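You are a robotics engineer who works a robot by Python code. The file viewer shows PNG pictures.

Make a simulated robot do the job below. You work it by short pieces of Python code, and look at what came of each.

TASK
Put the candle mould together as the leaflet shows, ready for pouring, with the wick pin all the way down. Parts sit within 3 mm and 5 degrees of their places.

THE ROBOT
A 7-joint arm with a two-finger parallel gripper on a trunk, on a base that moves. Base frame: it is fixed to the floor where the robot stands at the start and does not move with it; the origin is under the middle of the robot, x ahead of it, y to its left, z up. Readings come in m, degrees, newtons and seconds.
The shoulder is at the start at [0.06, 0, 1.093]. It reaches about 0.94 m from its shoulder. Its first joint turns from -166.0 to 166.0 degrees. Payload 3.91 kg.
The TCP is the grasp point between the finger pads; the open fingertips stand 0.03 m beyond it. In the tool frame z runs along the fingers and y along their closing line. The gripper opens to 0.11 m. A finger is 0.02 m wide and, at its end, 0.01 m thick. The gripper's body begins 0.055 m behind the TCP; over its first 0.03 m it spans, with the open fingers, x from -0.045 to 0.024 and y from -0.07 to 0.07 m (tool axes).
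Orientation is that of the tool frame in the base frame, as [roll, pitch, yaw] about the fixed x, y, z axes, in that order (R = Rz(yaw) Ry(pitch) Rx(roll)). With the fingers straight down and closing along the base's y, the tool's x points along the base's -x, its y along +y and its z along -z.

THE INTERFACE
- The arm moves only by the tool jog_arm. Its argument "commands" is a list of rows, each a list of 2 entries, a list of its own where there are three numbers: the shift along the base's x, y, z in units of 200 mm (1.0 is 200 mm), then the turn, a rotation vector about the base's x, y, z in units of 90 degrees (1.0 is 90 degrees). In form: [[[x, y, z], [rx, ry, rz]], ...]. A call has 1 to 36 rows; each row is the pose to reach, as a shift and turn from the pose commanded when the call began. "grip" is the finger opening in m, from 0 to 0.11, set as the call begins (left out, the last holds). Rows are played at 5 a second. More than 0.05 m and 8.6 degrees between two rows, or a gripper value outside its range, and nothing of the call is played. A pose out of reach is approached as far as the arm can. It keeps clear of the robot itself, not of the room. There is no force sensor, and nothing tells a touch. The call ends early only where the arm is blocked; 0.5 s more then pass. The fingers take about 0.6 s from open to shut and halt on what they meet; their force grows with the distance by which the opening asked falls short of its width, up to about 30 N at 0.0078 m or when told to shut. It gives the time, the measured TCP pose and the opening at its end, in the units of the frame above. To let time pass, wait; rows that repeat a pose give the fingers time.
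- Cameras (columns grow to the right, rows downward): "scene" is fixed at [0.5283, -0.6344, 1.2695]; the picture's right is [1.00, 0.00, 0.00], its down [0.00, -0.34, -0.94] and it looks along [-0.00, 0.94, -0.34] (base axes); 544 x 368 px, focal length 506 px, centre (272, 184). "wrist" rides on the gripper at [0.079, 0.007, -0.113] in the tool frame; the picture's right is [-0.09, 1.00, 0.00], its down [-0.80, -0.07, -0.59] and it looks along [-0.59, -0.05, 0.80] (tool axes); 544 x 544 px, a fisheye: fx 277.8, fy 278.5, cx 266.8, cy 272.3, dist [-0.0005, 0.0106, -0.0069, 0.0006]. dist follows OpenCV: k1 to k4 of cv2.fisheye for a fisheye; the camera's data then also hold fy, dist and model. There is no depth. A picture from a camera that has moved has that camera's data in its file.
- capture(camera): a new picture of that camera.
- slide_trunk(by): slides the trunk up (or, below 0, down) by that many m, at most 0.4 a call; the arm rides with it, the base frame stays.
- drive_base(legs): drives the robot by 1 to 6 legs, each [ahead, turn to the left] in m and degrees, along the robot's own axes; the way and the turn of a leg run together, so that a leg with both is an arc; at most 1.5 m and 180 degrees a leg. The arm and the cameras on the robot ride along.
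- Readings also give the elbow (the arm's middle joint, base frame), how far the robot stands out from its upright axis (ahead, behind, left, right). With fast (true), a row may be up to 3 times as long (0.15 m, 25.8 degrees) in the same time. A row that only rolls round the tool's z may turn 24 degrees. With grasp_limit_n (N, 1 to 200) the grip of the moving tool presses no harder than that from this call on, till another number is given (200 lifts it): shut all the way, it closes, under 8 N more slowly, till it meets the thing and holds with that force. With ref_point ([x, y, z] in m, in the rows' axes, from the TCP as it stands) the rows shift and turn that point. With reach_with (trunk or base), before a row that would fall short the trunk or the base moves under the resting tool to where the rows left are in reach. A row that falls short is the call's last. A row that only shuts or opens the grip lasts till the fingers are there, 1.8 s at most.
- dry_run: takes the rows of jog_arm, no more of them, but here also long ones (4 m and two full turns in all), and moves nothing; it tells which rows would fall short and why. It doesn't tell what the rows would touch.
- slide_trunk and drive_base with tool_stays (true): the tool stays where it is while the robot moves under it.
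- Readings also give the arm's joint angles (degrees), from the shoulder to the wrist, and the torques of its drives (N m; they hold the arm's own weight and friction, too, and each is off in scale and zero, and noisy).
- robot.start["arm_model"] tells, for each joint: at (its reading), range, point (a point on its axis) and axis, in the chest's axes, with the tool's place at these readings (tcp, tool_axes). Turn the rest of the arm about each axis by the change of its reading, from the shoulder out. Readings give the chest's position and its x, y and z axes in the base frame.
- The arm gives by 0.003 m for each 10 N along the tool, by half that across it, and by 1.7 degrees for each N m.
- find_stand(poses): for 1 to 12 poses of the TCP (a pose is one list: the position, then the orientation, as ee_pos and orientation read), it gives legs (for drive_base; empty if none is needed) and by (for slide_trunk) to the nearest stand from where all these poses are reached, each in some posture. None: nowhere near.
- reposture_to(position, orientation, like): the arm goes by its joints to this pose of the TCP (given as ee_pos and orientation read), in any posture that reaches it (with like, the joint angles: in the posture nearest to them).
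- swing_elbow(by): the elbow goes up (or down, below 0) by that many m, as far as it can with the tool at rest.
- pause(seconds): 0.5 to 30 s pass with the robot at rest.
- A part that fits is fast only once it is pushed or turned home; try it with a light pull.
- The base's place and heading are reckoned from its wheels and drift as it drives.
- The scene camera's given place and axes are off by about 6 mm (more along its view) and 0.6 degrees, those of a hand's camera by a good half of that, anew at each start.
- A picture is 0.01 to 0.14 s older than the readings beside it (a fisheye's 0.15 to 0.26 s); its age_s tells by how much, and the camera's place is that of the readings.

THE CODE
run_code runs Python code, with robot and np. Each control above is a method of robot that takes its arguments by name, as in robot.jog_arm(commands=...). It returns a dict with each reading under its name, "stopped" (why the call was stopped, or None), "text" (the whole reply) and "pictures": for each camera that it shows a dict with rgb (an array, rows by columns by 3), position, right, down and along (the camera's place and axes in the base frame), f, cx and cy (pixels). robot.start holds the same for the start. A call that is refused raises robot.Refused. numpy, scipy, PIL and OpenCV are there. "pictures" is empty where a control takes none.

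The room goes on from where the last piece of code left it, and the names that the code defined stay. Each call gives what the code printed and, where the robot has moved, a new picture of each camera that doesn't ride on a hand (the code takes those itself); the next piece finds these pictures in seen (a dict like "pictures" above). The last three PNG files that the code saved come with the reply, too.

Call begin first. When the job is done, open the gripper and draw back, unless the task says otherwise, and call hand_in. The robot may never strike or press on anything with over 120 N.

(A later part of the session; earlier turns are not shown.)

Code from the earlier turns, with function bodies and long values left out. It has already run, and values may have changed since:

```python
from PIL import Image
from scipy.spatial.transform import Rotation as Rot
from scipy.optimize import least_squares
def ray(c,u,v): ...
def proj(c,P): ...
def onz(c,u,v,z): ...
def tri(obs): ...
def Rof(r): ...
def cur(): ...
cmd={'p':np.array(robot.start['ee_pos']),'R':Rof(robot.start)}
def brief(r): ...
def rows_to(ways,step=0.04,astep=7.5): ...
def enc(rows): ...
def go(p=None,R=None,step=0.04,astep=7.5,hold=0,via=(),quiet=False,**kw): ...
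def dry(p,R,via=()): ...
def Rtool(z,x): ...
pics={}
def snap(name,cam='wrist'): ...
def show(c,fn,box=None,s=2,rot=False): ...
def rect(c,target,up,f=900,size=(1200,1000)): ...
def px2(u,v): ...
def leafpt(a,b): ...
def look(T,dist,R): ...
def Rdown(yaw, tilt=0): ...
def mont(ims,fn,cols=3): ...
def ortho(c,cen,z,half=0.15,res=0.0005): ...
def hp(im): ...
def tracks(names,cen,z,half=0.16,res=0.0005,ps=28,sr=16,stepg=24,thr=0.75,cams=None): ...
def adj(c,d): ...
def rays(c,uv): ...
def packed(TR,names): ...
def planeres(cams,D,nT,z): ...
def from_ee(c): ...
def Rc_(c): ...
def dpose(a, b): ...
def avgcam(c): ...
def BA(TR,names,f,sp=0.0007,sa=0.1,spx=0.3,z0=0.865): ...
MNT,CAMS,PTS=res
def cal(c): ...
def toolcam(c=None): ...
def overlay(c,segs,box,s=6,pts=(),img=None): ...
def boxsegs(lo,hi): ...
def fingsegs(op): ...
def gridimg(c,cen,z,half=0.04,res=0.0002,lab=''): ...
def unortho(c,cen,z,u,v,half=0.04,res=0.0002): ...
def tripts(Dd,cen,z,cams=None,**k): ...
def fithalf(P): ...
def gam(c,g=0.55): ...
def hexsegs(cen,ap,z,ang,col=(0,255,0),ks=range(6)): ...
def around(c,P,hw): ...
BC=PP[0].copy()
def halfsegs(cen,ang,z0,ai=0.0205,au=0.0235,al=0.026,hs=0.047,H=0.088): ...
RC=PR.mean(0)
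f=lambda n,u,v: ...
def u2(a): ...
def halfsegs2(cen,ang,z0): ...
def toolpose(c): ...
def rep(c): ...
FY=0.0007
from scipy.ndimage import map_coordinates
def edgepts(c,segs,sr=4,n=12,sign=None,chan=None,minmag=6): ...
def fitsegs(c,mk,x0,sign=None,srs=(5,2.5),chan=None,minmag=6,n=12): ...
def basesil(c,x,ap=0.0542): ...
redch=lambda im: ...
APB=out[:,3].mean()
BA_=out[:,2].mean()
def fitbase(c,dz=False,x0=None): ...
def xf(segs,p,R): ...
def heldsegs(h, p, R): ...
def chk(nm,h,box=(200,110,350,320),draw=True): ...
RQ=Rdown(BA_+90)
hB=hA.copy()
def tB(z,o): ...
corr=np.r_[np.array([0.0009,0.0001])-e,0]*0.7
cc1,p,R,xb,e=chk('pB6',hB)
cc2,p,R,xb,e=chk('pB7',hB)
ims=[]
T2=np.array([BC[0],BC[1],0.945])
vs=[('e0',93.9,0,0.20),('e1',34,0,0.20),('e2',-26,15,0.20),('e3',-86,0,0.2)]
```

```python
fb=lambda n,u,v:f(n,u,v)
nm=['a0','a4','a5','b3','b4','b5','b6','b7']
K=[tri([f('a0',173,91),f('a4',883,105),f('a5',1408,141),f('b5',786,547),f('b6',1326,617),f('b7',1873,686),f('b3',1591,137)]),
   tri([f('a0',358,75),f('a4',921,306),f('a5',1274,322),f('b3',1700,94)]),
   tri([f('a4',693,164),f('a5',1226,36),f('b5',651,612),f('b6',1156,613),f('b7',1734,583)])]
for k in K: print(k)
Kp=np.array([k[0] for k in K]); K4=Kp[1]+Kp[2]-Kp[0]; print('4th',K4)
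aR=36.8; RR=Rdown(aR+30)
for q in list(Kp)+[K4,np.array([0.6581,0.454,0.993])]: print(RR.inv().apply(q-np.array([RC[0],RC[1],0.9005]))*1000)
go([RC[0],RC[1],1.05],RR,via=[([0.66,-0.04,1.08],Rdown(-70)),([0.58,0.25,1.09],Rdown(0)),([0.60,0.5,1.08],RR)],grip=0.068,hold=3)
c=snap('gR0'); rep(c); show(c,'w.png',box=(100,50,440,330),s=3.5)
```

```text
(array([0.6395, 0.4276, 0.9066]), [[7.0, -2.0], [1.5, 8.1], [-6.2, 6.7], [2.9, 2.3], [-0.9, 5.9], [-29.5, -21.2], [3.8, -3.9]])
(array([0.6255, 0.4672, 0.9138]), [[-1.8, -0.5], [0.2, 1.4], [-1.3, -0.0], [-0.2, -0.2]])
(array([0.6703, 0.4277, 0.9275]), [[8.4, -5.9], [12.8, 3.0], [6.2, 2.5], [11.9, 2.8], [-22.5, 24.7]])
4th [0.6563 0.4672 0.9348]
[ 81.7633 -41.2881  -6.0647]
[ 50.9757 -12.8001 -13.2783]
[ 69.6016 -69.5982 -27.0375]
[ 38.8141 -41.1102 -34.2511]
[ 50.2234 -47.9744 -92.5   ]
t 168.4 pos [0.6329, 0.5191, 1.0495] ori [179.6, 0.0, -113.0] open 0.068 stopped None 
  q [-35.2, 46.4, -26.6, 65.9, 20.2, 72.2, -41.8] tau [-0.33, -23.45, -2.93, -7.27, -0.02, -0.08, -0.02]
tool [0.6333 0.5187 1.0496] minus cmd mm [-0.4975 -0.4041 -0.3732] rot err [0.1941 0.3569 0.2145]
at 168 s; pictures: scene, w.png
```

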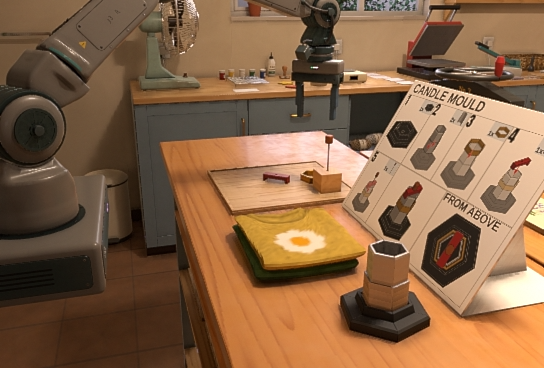

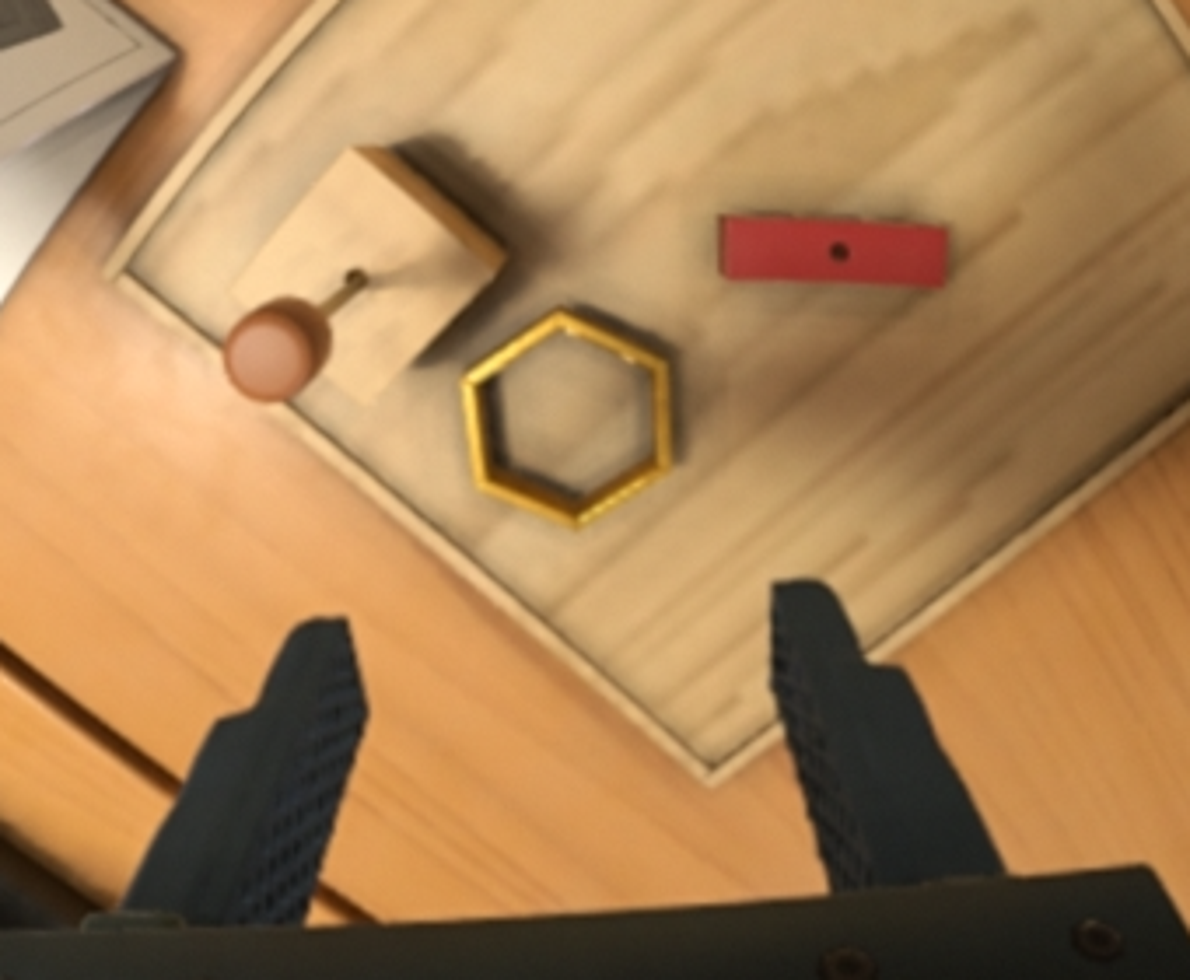

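```python
cc=cal(pics['gR0'])
for u,v in [(352,148),(503,262),(365,405),(232,290)]:
    q=onz(cc,100+(u+.5)/3.5-.5,50+(v+.5)/3.5-.5,0.914); print(q,RR.inv().apply(q-np.array([RC[0],RC[1],0.9005]))*1000)
# hand outline from the scene camera with the hand seen end-on
go([0.60,0.15,1.10],Rdown(-3),via=[([0.60,0.45,1.09],Rdown(40))],quiet=True)
go([0.53,-0.20,1.00],Rdown(0),via=[([0.54,-0.12,1.10],Rdown(0))],hold=3)
s=snap('side',cam='scene'); p,R=cur()
sg=xf(boxsegs([-0.045,-0.07,-0.085],[0.024,0.07,-0.055])+fingsegs(0.068),p,R)
Image.fromarray(overlay(s,sg,(130,0,420,368),3,pts=[p+R.apply([0.0775,0.0118,-0.112]),p+R.apply([0.041,-0.048,-0.0925]),p+R.apply([0.041,-0.048,-0.075])])).save('o.png')
```

```text
[0.6388 0.4217 0.914 ] [ 87.5131 -42.9948 -13.5   ]
[0.6219 0.4664 0.914 ] [ 53.1016  -9.8403 -13.5   ]
[0.6717 0.4808 0.914 ] [ 20.2677 -49.9492 -13.5   ]
[0.6846 0.4352 0.914 ] [ 57.0368 -79.6778 -13.5   ]
t 174.3 pos [0.5291, -0.2002, 0.9986] ori [179.9, 0.0, -180.0] open 0.068 stopped None 
  q [24.0, 39.5, -45.4, 97.8, 32.8, 56.9, -65.9] tau [-0.61, -18.63, -4.88, -6.32, -0.11, -0.07, 0.07]
at 174 s; pictures: scene, o.png
```

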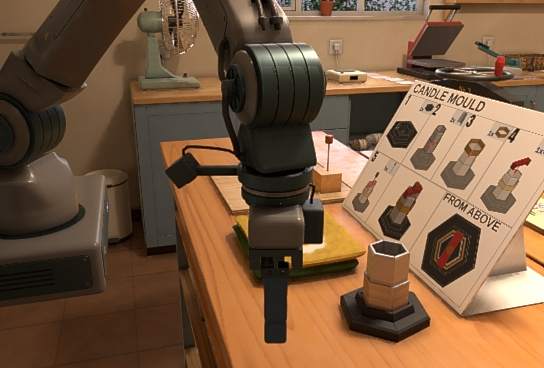

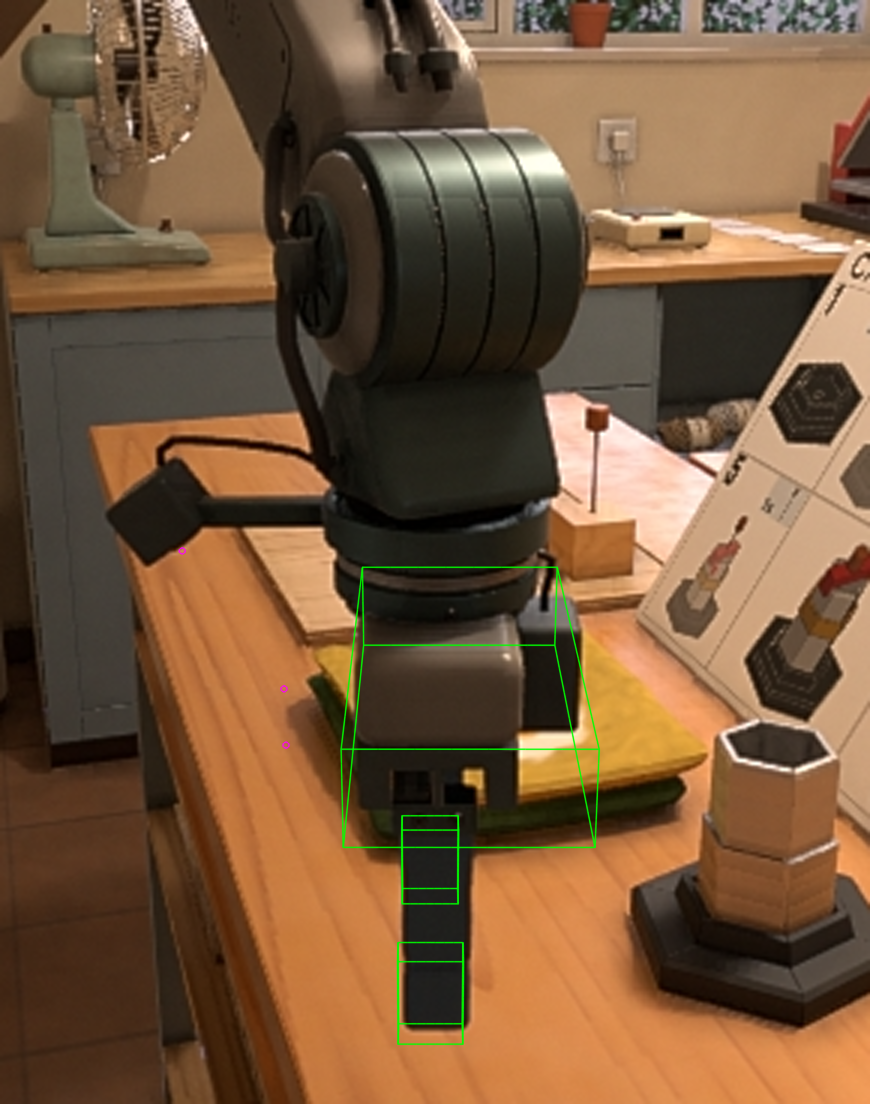

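```python
RRc=Rot.from_rotvec([-0.1,-0.2,-0.1],degrees=True)*RR
pr=np.array([RC[0],RC[1],0])-RR.apply([0,FY,0])
go(pr+[0,0,1.04],RRc,via=[([0.53,-0.18,1.09],Rdown(0)),([0.56,0.25,1.10],Rdown(20)),([0.60,0.52,1.08],RR)],quiet=True)
go(pr+[0,0,0.98],RRc,step=0.015,hold=2); c1=snap('gR1'); rep(c1)
go(pr+[0,0,0.922],RRc,step=0.012,hold=3); c2=snap('gR2'); rep(c2)
def ringsegs(cen,a,z0,ai=0.0257,ao=0.0297,H=0.0153): return hexsegs(cen,ai,z0+H,a,(255,0,0))+hexsegs(cen,ao,z0+H,a,(0,255,0))+hexsegs(cen,ao,z0,a,(0,255,255))+hexsegs(cen,ai,z0,a,(0,100,255))
show(c1,'w.png',box=(60,50,440,330),s=3)
mont([overlay(cal(c2),ringsegs(RC,aR,0.8684),(175,150,355,310),5),overlay(cal(c2),[],(175,150,355,310),5)],'o.png',2)
```

```text
t 180.9 pos [0.6343, 0.5189, 0.9799] ori [-180.0, 0.0, -113.1] open 0.068 stopped None 
  q [-35.0, 50.3, -24.9, 70.4, 21.1, 63.6, -42.5] tau [-0.53, -23.97, -2.84, -6.97, -0.01, -0.05, 0.03]
tool [0.6343 0.5187 0.9804] minus cmd mm [-0.1607 -0.0765  0.403 ] rot err [0.084  0.1668 0.2022]
t 182.6 pos [0.6344, 0.5184, 0.9211] ori [-180.0, 0.0, -113.1] open 0.068 stopped None 
  q [-34.0, 54.5, -22.9, 72.3, 21.9, 57.4, -43.3] tau [-0.12, -24.02, -3.2, -6.85, -0.07, 0.06, 0.01]
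tool [0.6348 0.5184 0.9213] minus cmd mm [ 0.3839 -0.3762 -0.7479] rot err [0.1027 0.1268 0.1474]
at 183 s; pictures: scene, w.png, o.png
```

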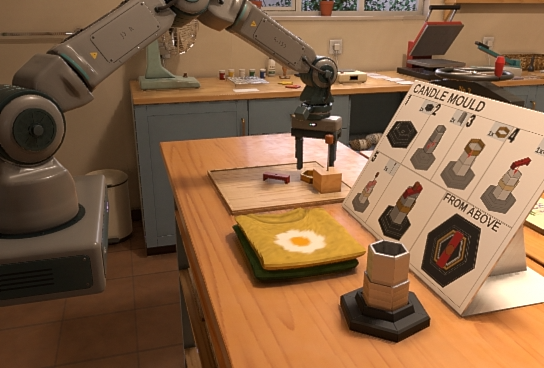

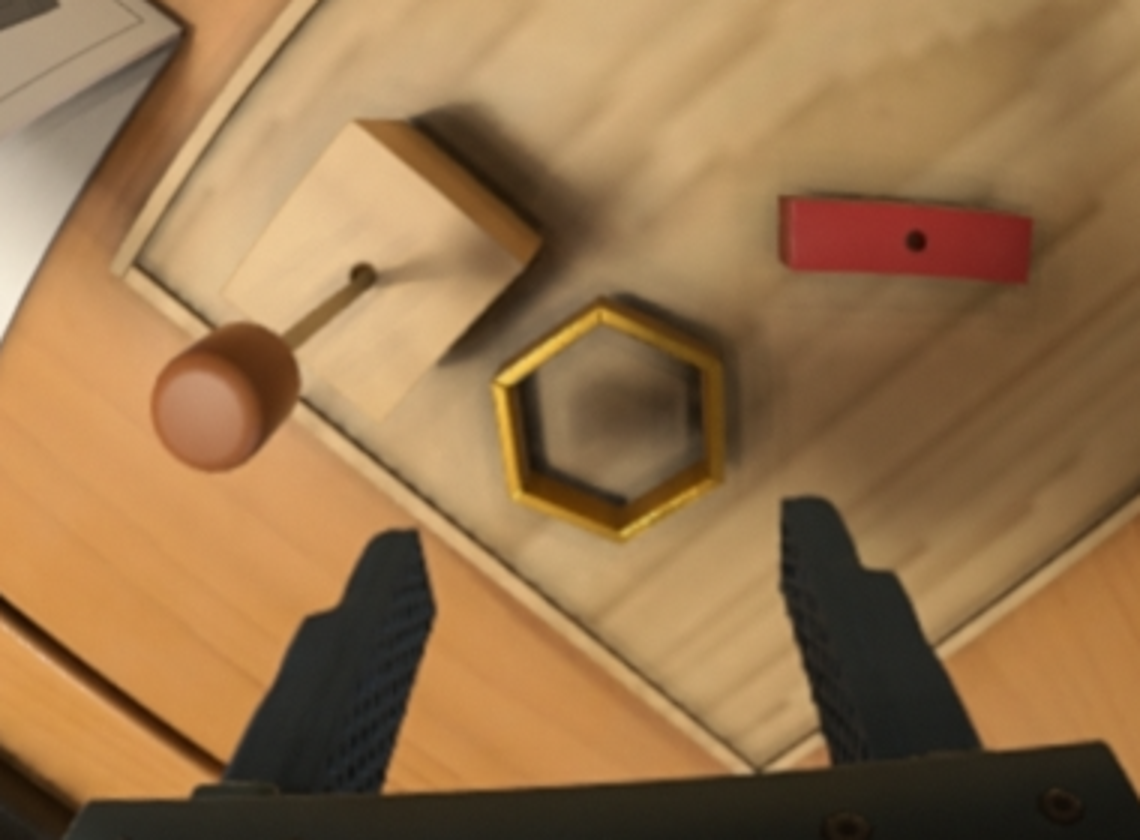

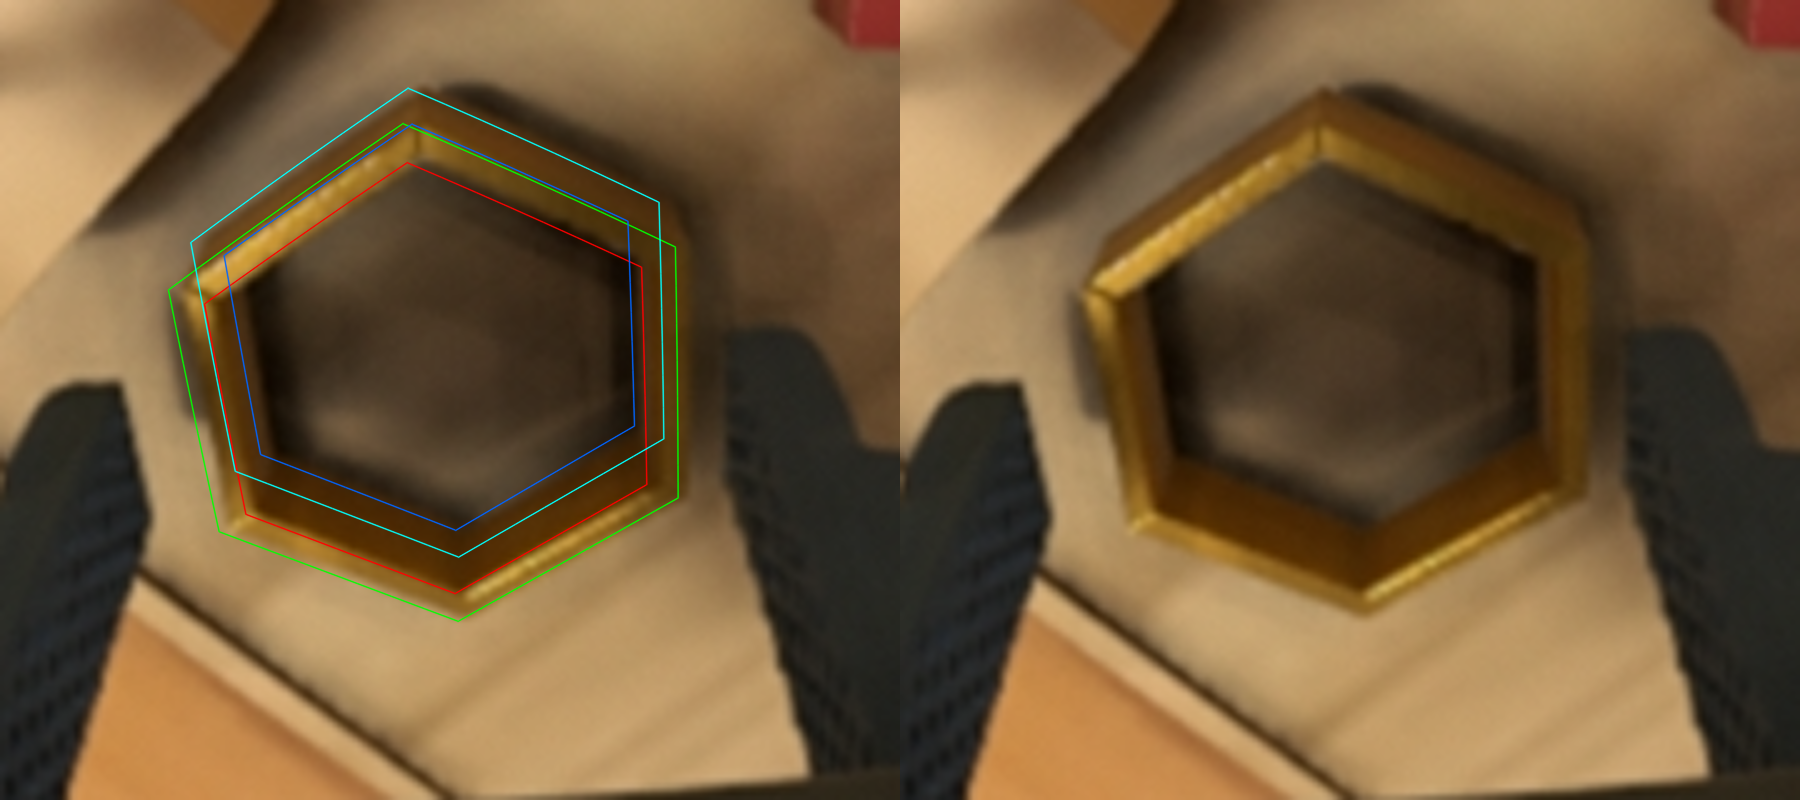

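```python
pr2=pr+RR.apply([0,0.0015,0])
go(pr2+[0,0,0.9015],RRc,step=0.006,hold=3); c2=snap('gR3'); p,R=rep(c2)
print('ring in tool (model)',R.inv().apply(RC-p)*1000)
mont([overlay(cal(c2),ringsegs(RC,aR,0.8684),(175,160,355,320),5),overlay(cal(c2),[],(175,160,355,320),5)],'o.png',2)
```

```text
t 184.1 pos [0.6342, 0.5176, 0.9013] ori [-180.0, 0.0, -113.1] open 0.068 stopped None 
  q [-33.8, 56.0, -22.2, 72.8, 22.2, 55.4, -43.4] tau [-0.18, -24.42, -3.29, -6.87, -0.03, 0.03, 0.03]
tool [0.634  0.5176 0.9009] minus cmd mm [ 0.9754 -1.7498 -0.5866] rot err [0.1142 0.2063 0.2148]
ring in tool (model) [-1.2224  0.7799 17.22  ]
at 184 s; pictures: scene, o.png
```

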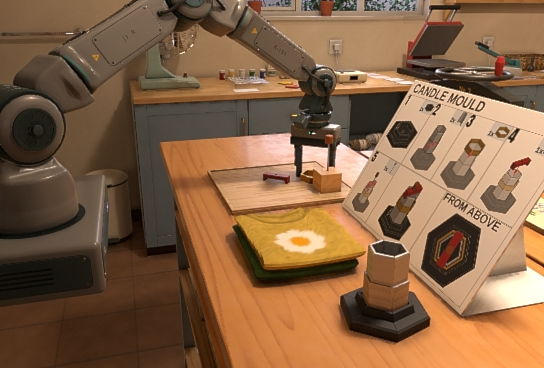

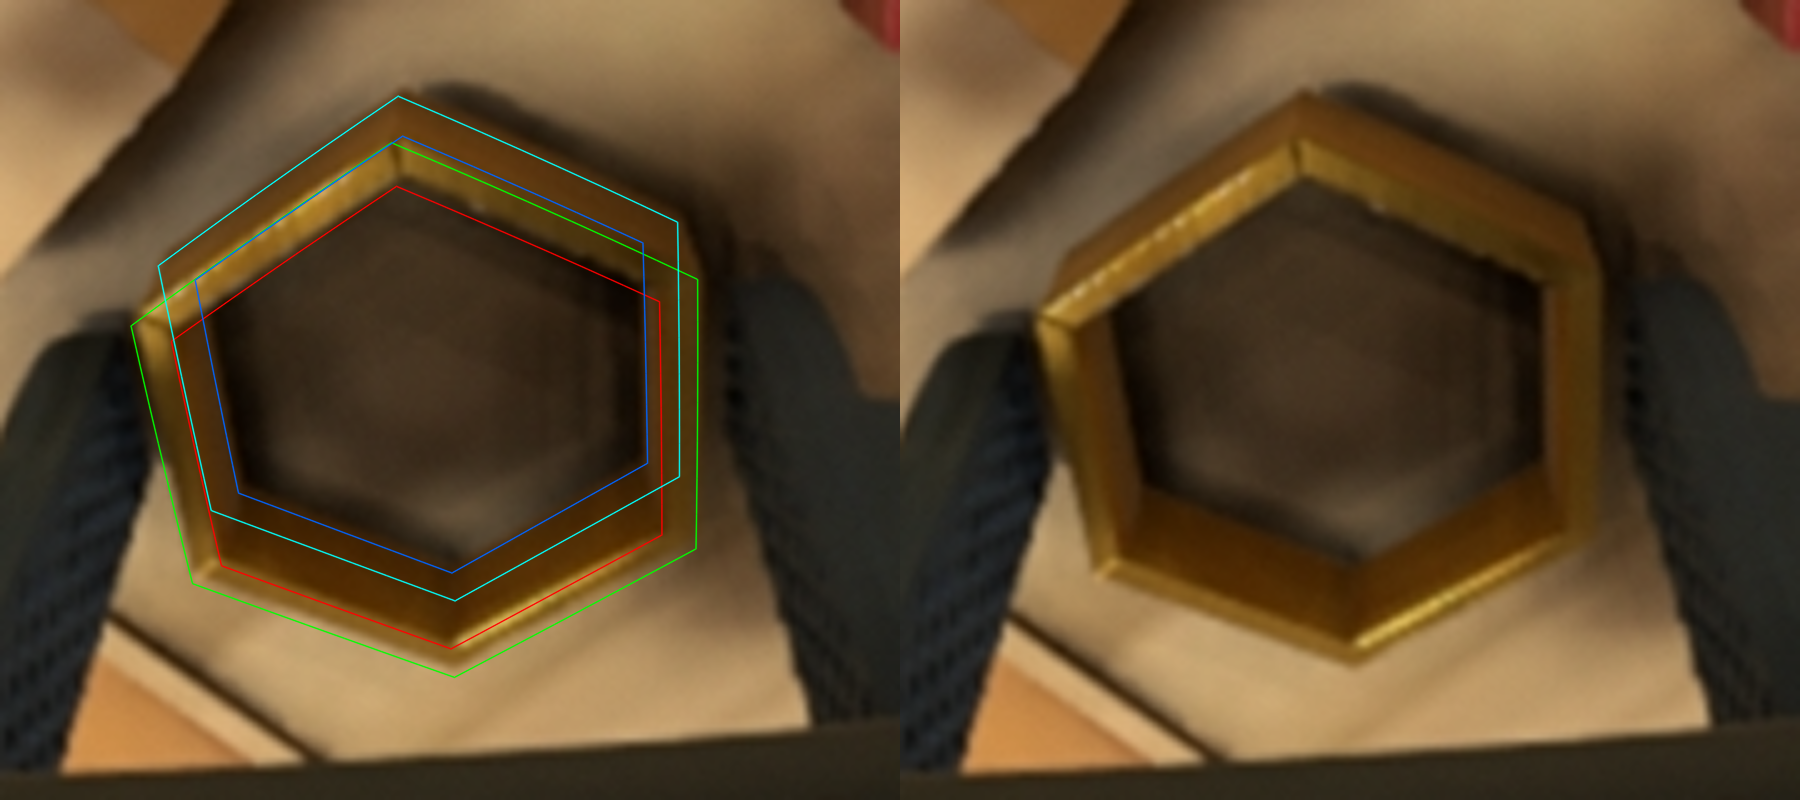

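```python
go(grip=0.0,hold=6,grasp_limit_n=20); c1=snap('gR4')
go(cmd['p']+[0,0,0.02],step=0.006,hold=2); c2=snap('gR5')
go(cmd['p']+[0,0,0.15],step=0.02,hold=2); c3=snap('gR6')
mont([overlay(c,[],(175,160,355,320),5) for c in (c1,c3)],'o.png',2)
show(c3,'w.png',box=(60,50,440,330),s=2.5)
```

```text
t 186.1 pos [0.6341, 0.5177, 0.9013] ori [-180.0, 0.0, -113.1] open 0.0587 stopped None 
  q [-33.8, 56.0, -22.2, 72.8, 22.2, 55.4, -43.4] tau [-0.12, -24.3, -2.83, -6.29, 0.04, -0.14, -0.01]
t 187.4 pos [0.6335, 0.5192, 0.922] ori [-179.8, 0.1, -113.2] open 0.0587 stopped None 
  q [-34.0, 54.3, -22.5, 72.6, 21.5, 57.2, -42.9] tau [-0.21, -24.6, -3.04, -7.33, -0.05, 0.05, -0.03]
t 189.5 pos [0.6339, 0.5196, 1.0737] ori [-179.8, -0.1, -113.2] open 0.0587 stopped None 
  q [-34.6, 45.0, -25.3, 64.2, 18.2, 74.4, -40.2] tau [0.18, -22.89, -2.52, -8.37, 0.02, 0.09, 0.05]
at 190 s; pictures: scene, o.png, w.png
```

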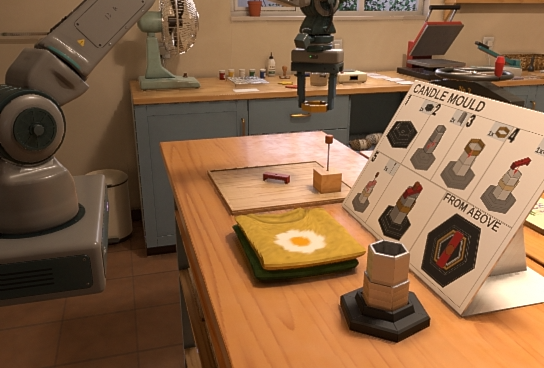

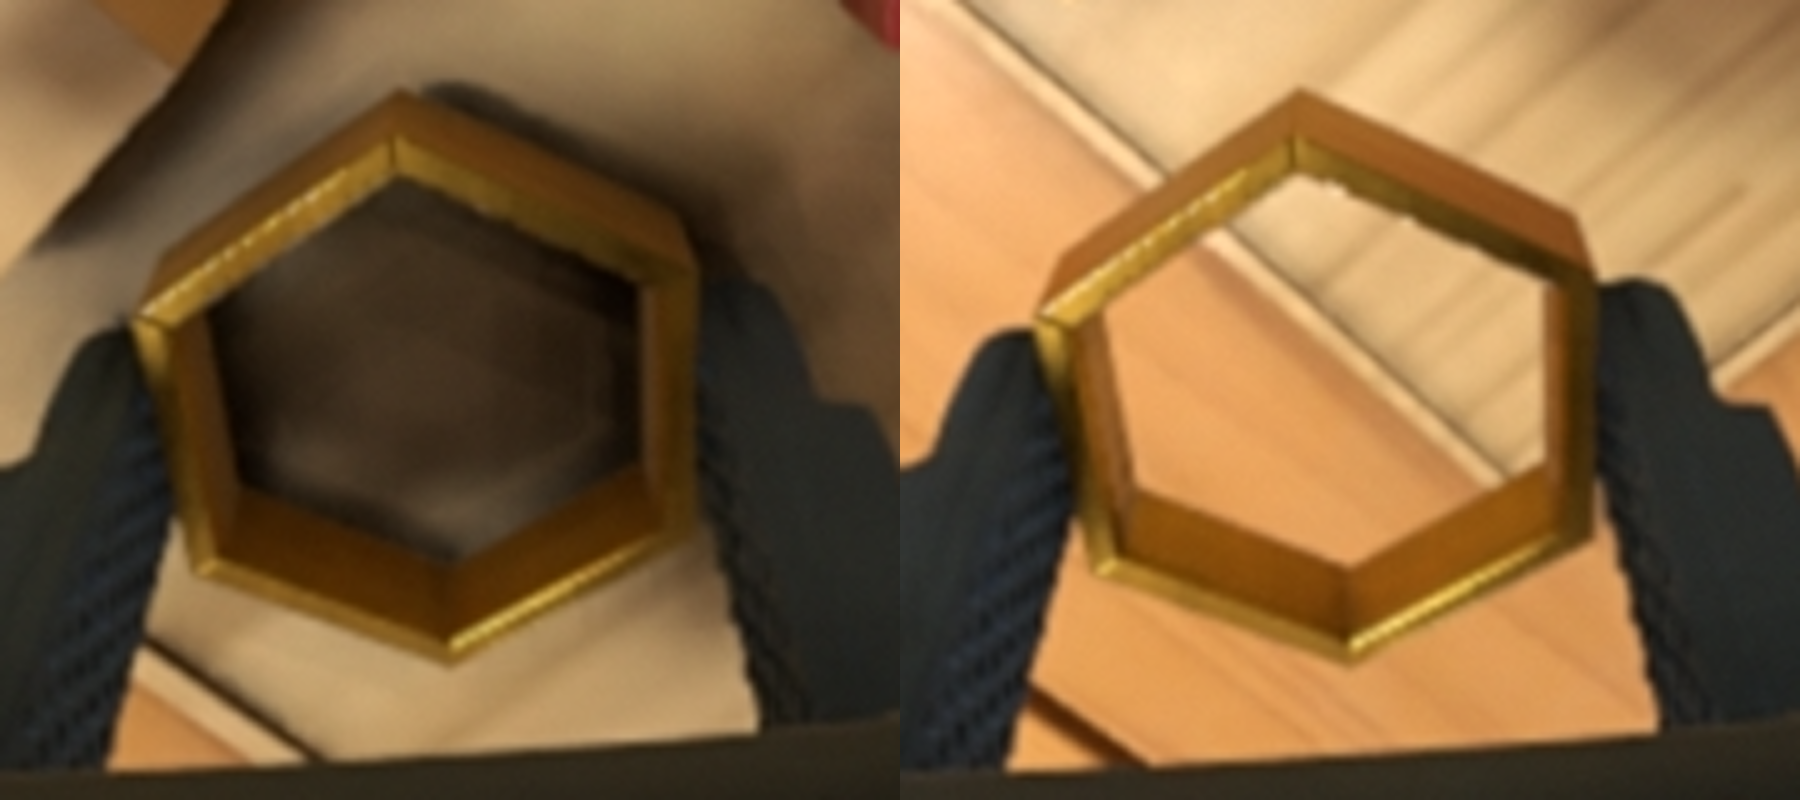

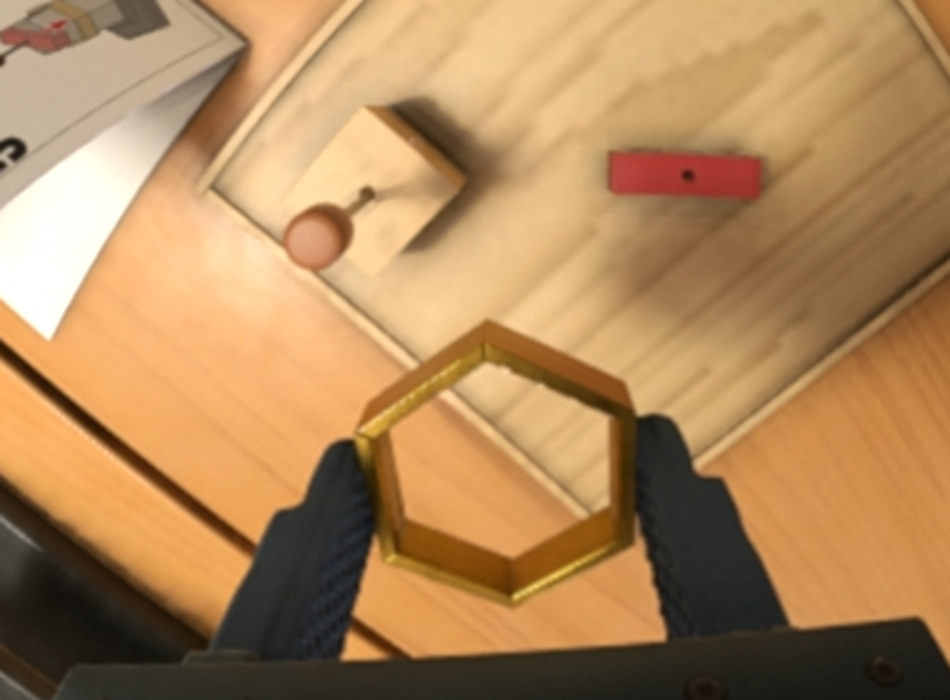

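```python
tc=toolcam(pics['gR6'])
cv=lambda u,v:(175+(u-900+.5)/5-.5,160+(v+.5)/5-.5)
top=[(0,1295,137),(60,1595,272),(120,1593,540),(180,1353,668),(240,1093,577),(300,1032,320)]; bot=[(0,1301,86),(60,1577,213),(300,1060,255)]
def fr(x):
    r=[]
    for L,z in((top,x[2]),(bot,x[2]+x[5])):
        for a,u,v in L: r+=list(proj(tc,np.array([x[0],x[1],z])+x[4]/0.866*u2(a+x[3]))-cv(u,v))
    return np.r_[r,(x[2]-0.0174)/0.002]
s=least_squares(fr,[0,0,0.017,0,0.0297,0.0153],x_scale='jac'); print(s.x*[1e3,1e3,1e3,1,1e3,1e3],s.fun)
hR=np.array([s.x[0],s.x[1],s.x[2]+s.x[5]]); xr=s.x.copy(); print(hR)
TC=np.array([0.6829,-0.0373,0.9647])
RS=Rdown(BA_+30)
def tR(z): return np.array([TC[0],TC[1],z])-RS.apply(hR)
go(tR(1.01),RS,via=[([0.60,0.45,1.09],RR),([0.62,0.15,1.09],RS),(tR(1.05),RS)],quiet=True)
go(tR(0.974),RS,step=0.01,hold=3)
def chkR(nm):
    c=snap(nm); p,R=toolpose(c); cc=cal(c); xb,ne,er=fitbase(cc); q=p+R.apply(hR)
    print(nm,'ring-tube mm (base fit)',(q[:2]-xb[:2]-(TC[:2]-BC[:2]))*1000,'(readings)',(q[:2]-TC[:2])*1000,'bottom z',q[2],'base',xb,ne,round(er,2),'tool-cmd',(p-cmd['p'])*1000)
    return cc,p,R,xb,q
cc,p,R,xb,q=chkR('pR1')
tube=lambda cen,a:hexsegs(cen,0.0207,0.9647,a,(255,0,0))+hexsegs(cen,0.024,0.9617,a,(0,255,0))
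mont([overlay(cc,tube(xb[:2]+TC[:2]-BC[:2],xb[2])+basesil(cc,xb,APB),(175,100,355,320),5),overlay(cc,[],(175,100,355,320),5)],'o.png',2)
```

```text
[-0.4046  0.9087 17.4     0.2529 29.4883 16.246 ] [-0.4748 -0.2002  0.287   0.1578  0.2711  0.3003  0.1187  0.2923  0.0099 -0.3443  0.1812 -0.4393 -0.2968  0.3115 -0.3278 -0.0064  0.3106 -0.0096
  0.    ]
[-0.0004  0.0009  0.0336]
t 194.9 pos [0.6839, -0.039, 1.0083] ori [179.8, 0.2, -146.1] open 0.0587 stopped None 
  q [9.8, 44.0, -37.5, 83.3, 28.6, 62.6, -71.2] tau [-0.17, -21.68, -4.49, -6.91, -0.11, -0.02, 0.06]
pR1 ring-tube mm (base fit) [ 1.0205 -0.0725] (readings) [ 0.8582 -0.7417] bottom z 0.9743533213061712 base [ 0.6825 -0.0378  4.1489] 29 0.16 tool-cmd [ 0.8581 -0.8942  0.3485]
at 195 s; pictures: scene, o.png
```

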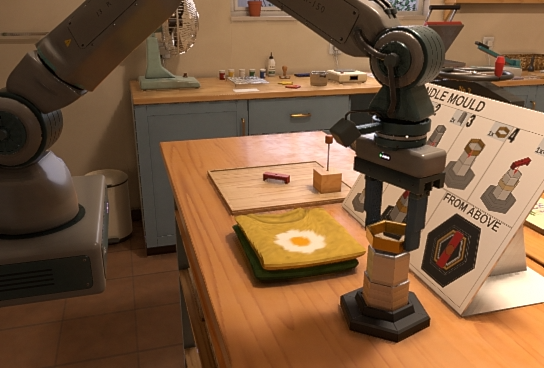

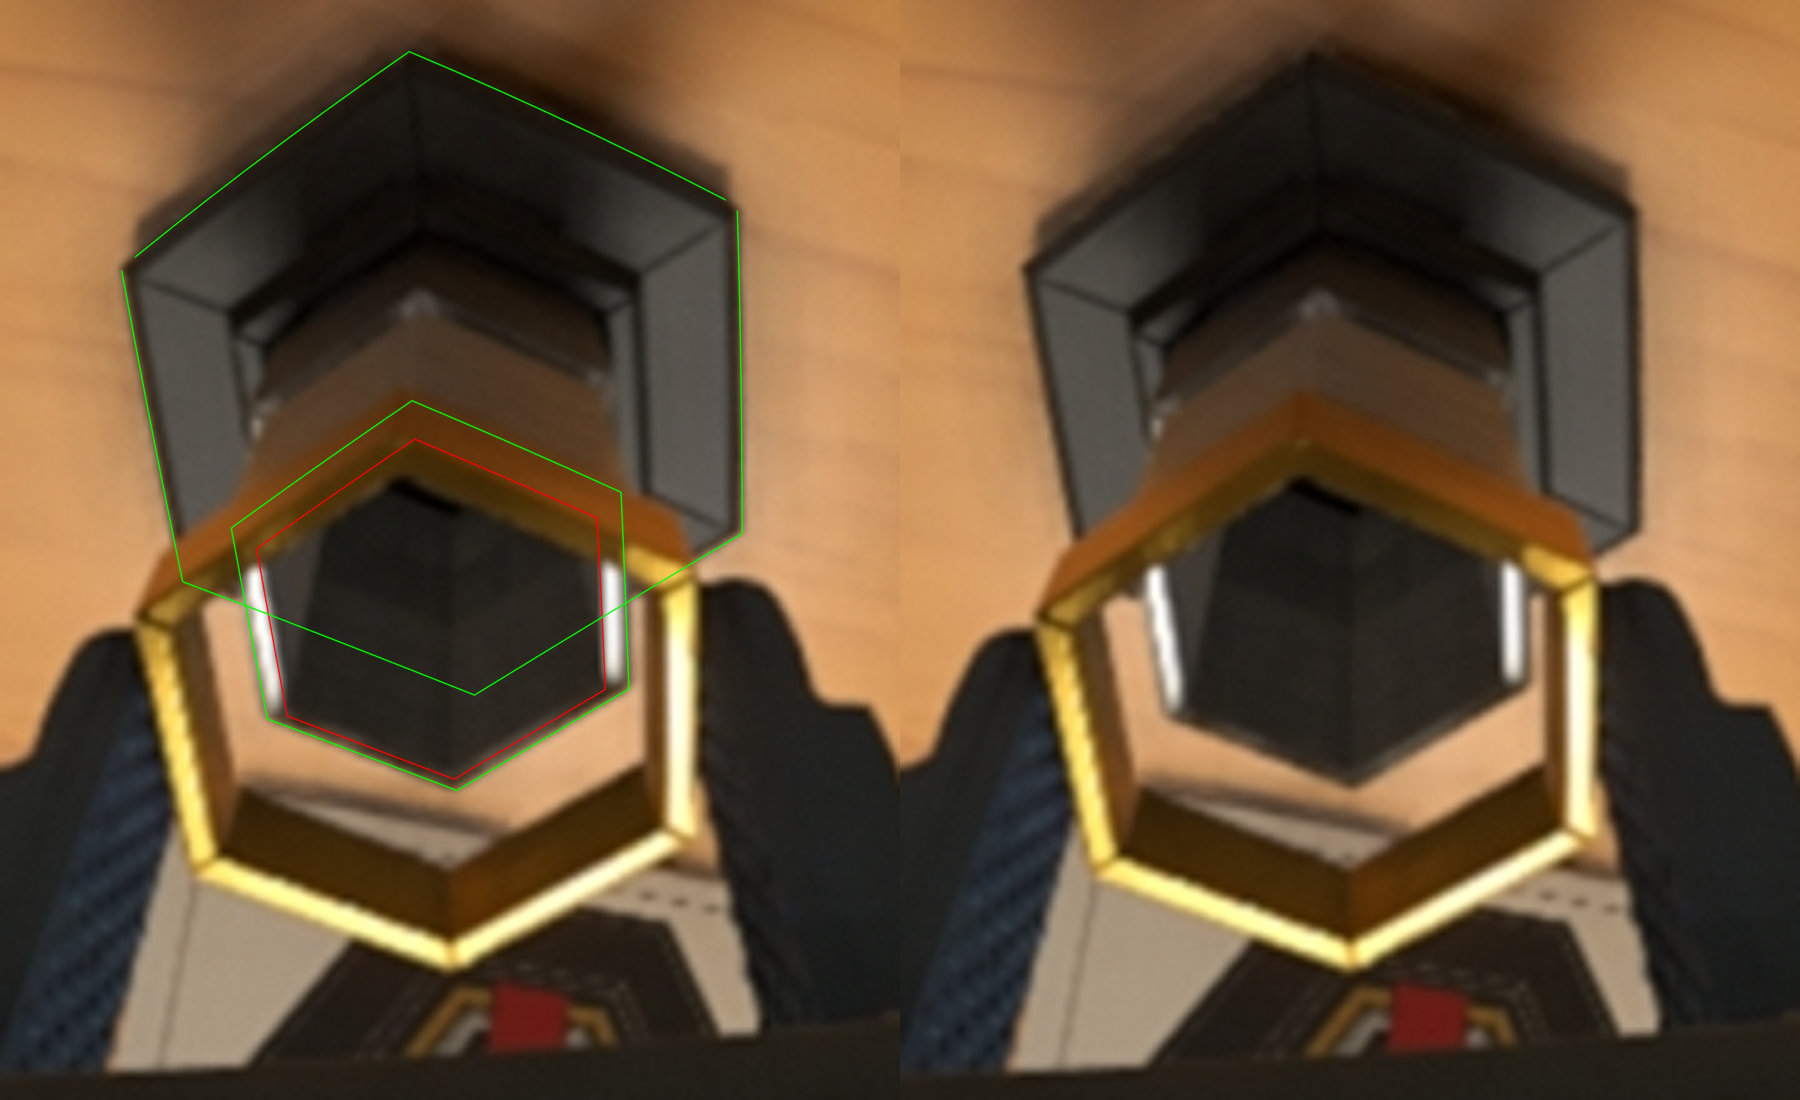

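```python
off=np.array([-0.0008,0.0004,0])
go(tR(0.9655)+off,RS,step=0.003,hold=3); cc1,p,R,xb,q=chkR('pR2')
go(tR(0.9560)+off,RS,step=0.002,hold=3); cc2,p,R,xb,q=chkR('pR3')
mont([overlay(c,[],(175,120,355,320),5) for c in (cc1,cc2)],'o.png',2)
```

```text
t 196.2 pos [0.6835, -0.038, 0.9987] ori [179.8, 0.1, -146.1] open 0.0587 stopped None 
  q [9.9, 44.4, -37.2, 84.0, 28.9, 61.6, -71.5] tau [-0.1, -21.99, -4.57, -7.1, -0.03, 0.06, 0.04]
pR2 ring-tube mm (base fit) [0.4309 1.105 ] (readings) [0.156  0.0292] bottom z 0.9655523310998841 base [ 0.6824 -0.0382  3.9332] 29 0.09 tool-cmd [ 1.0047 -0.5051  0.0479]
t 197.9 pos [0.6818, -0.0384, 0.9879] ori [179.8, 0.2, -146.1] open 0.0587 stopped None 
  q [10.3, 45.0, -36.6, 84.6, 29.2, 60.3, -71.9] tau [0.05, -21.73, -4.7, -6.7, -0.11, 0.07, -0.01]
pR3 ring-tube mm (base fit) [-2.7571 -1.391 ] (readings) [-0.8582 -0.5504] bottom z 0.9545832830265328 base [ 0.6846 -0.0363  3.6097] 24 0.22 tool-cmd [-0.0591 -1.1261 -1.4223]
at 198 s; pictures: scene, o.png
```

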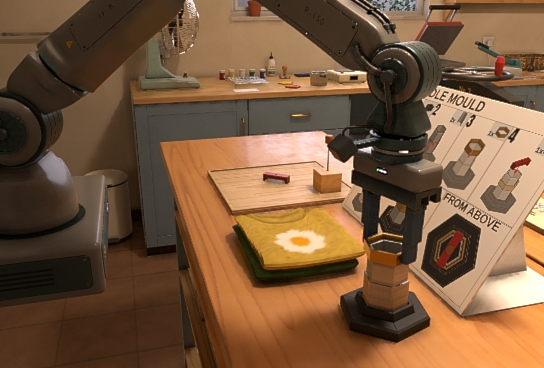

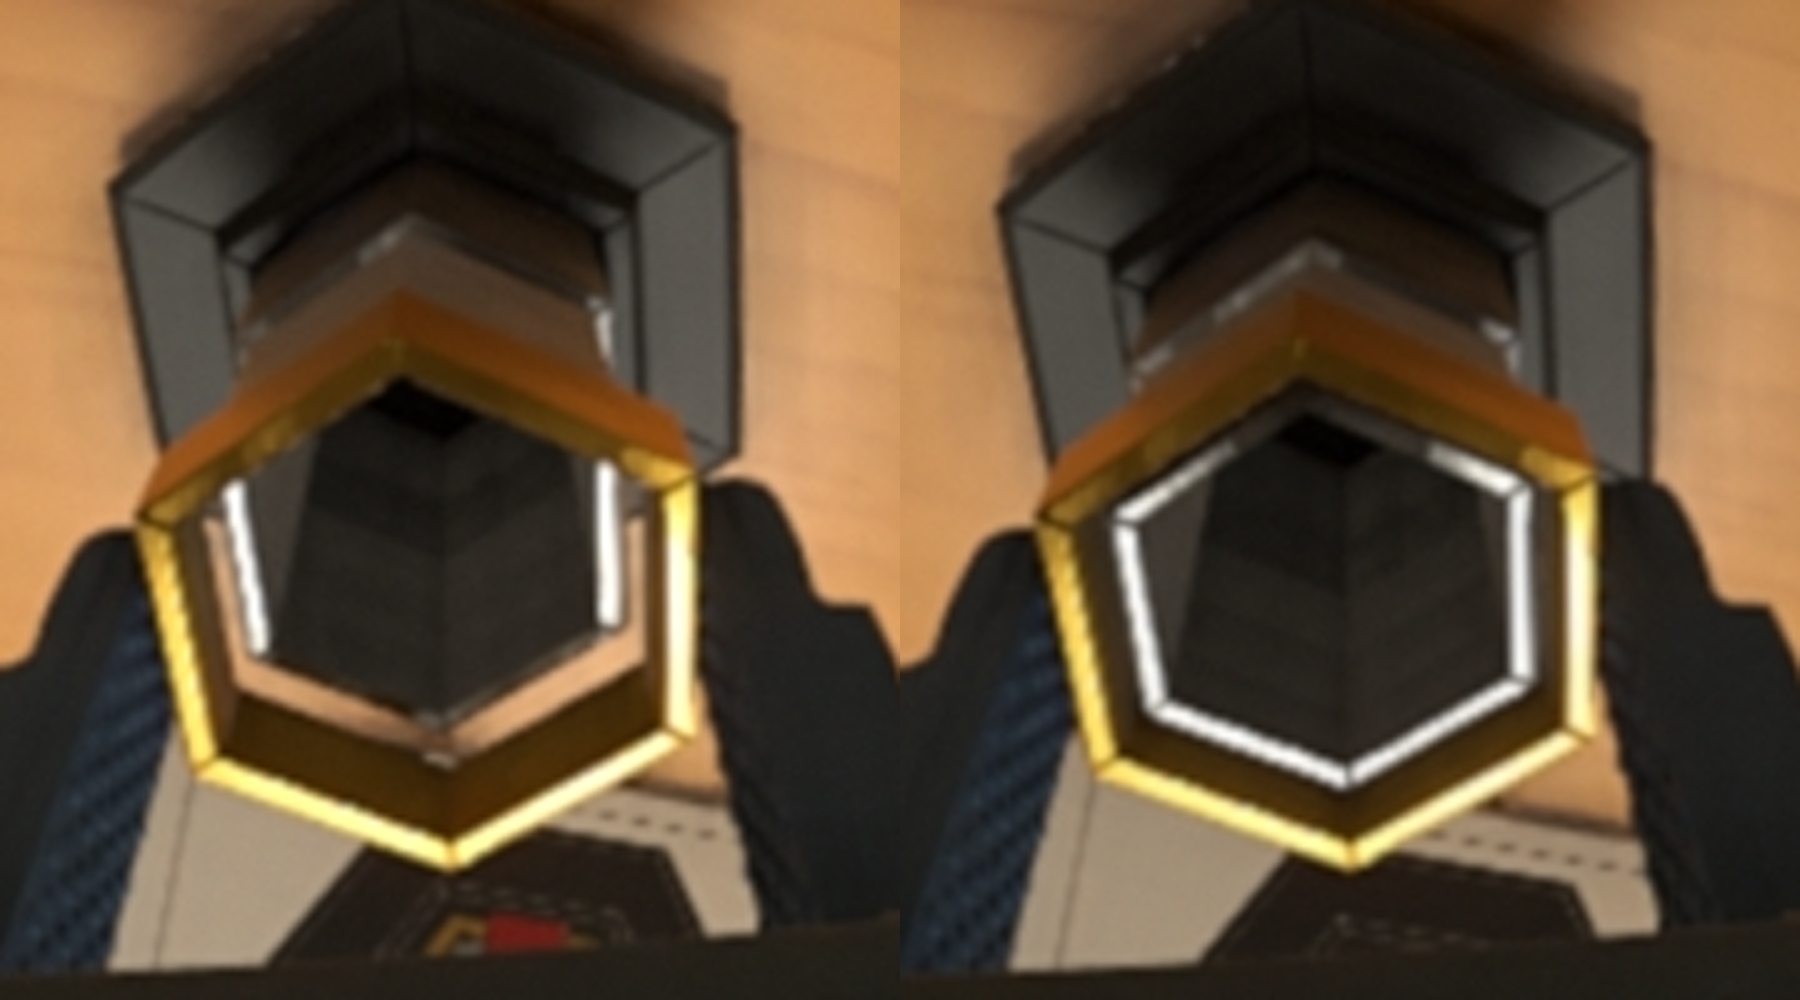

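```python
def fitrim(nm,x0):
    tc=toolcam(pics[nm]); g=pics[nm]['rgb'].astype(np.float32)[...,2]; x=np.array(x0,float)
    mk=lambda x:hexsegs(x[:2],0.0217,x[2],30+x[3])
    for sr in (4,2.5):
        E=[]
        for k,sg in enumerate(mk(x)):
            a,b=np.array(sg[0]),np.array(sg[1])
            for t in np.linspace(.15,.85,8):
                P=a+(b-a)*t; q=proj(tc,P); d=proj(tc,P+(b-a)*.01)-q; d/=np.linalg.norm(d); nn=np.array([-d[1],d[0]]); s=np.arange(-sr-3,sr+3.01,.25)
                pr_=map_coordinates(g,[q[1]+s*nn[1],q[0]+s*nn[0]],order=1); lo=max(pr_[0],pr_[-1])
                if pr_.max()-lo<50: continue
                w=np.clip(pr_-(lo+pr_.max())/2,0,None); E.append((k,t,q+nn*(w@s)/w.sum(),nn))
        f=lambda x:np.array([(proj(tc,np.array(mk(x)[k][0])*(1-t)+np.array(mk(x)[k][1])*t)-q)@nn for k,t,q,nn in E])
        s=least_squares(f,x,loss='cauchy',f_scale=0.3,x_scale='jac'); x=s.x
    print(nm,'tube top in tool',x*[1e3,1e3,1e3,1],len(E),np.median(np.abs(s.fun)).round(2),'tube-ring mm',(x[:2]-hR[:2])*1000,'ring bottom below top',(hR[2]-x[2])*1000)
    return x
x=fitrim('pR3',[0,0.001,0.0245,0])
corr=RS.apply([*(x[:2]-hR[:2]),0])*0.7; print(corr)
ims=[]
for i,z in enumerate([0.942,0.929]):
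    off=off+corr if i==0 else off
    go(tR(z)+off,RS,step=0.003,hold=3); cc,p,R,xb,q=chkR('pR4%d'%i); ims.append(overlay(cc,[],(175,120,355,320),5))
    try: fitrim('pR4%d'%i,[0,0.001,hR[2]-(0.9647-z),0])
    except Exception as ex: print(ex)
mont(ims,'o.png',2)
```

```text
pR3 tube top in tool [-0.5668  0.9075 24.3366  0.312 ] 40 0.11 tube-ring mm [-0.1621 -0.0012] ring bottom below top 9.309455763481221
[0.0001 0.0001 0.    ]
t 199.6 pos [0.6831, -0.0391, 0.9752] ori [179.8, 0.2, -146.1] open 0.0587 stopped None 
  q [10.6, 45.9, -35.9, 85.1, 29.7, 58.8, -72.3] tau [-0.27, -21.53, -4.48, -6.97, -0.07, 0.07, 0.02]
pR40 ring-tube mm (base fit) [-0.7656 -0.1698] (readings) [-0.3569 -0.921 ] bottom z 0.9420749332914798 base [ 0.6831 -0.0379  3.8505] 25 0.06 tool-cmd [ 0.354  -1.5223  0.0706]
pR40 tube top in tool [-0.3878  1.0706 10.5029  0.3508] 36 0.07 tube-ring mm [0.0168 0.1618] ring bottom below top 23.143126891258195
t 201.3 pos [0.6817, -0.0389, 0.9634] ori [179.8, 0.1, -146.1] open 0.0587 stopped None 
  q [11.0, 46.8, -35.3, 85.6, 30.2, 57.4, -72.6] tau [-0.47, -22.11, -4.82, -6.86, -0.07, 0.03, 0.0]
pR41 ring-tube mm (base fit) [-3.1551 -1.8117] (readings) [-0.9973 -1.0805] bottom z 0.9294425974016944 base [ 0.6849 -0.0364  3.9189] 23 0.04 tool-cmd [-0.2771 -1.6523  0.4392]
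pR41 tube top in tool [-0.9491  1.087  -1.4606  0.521 ] 30 0.14 tube-ring mm [-0.5445  0.1783] ring bottom below top 35.10658168433514
at 201 s; pictures: scene, o.png
```

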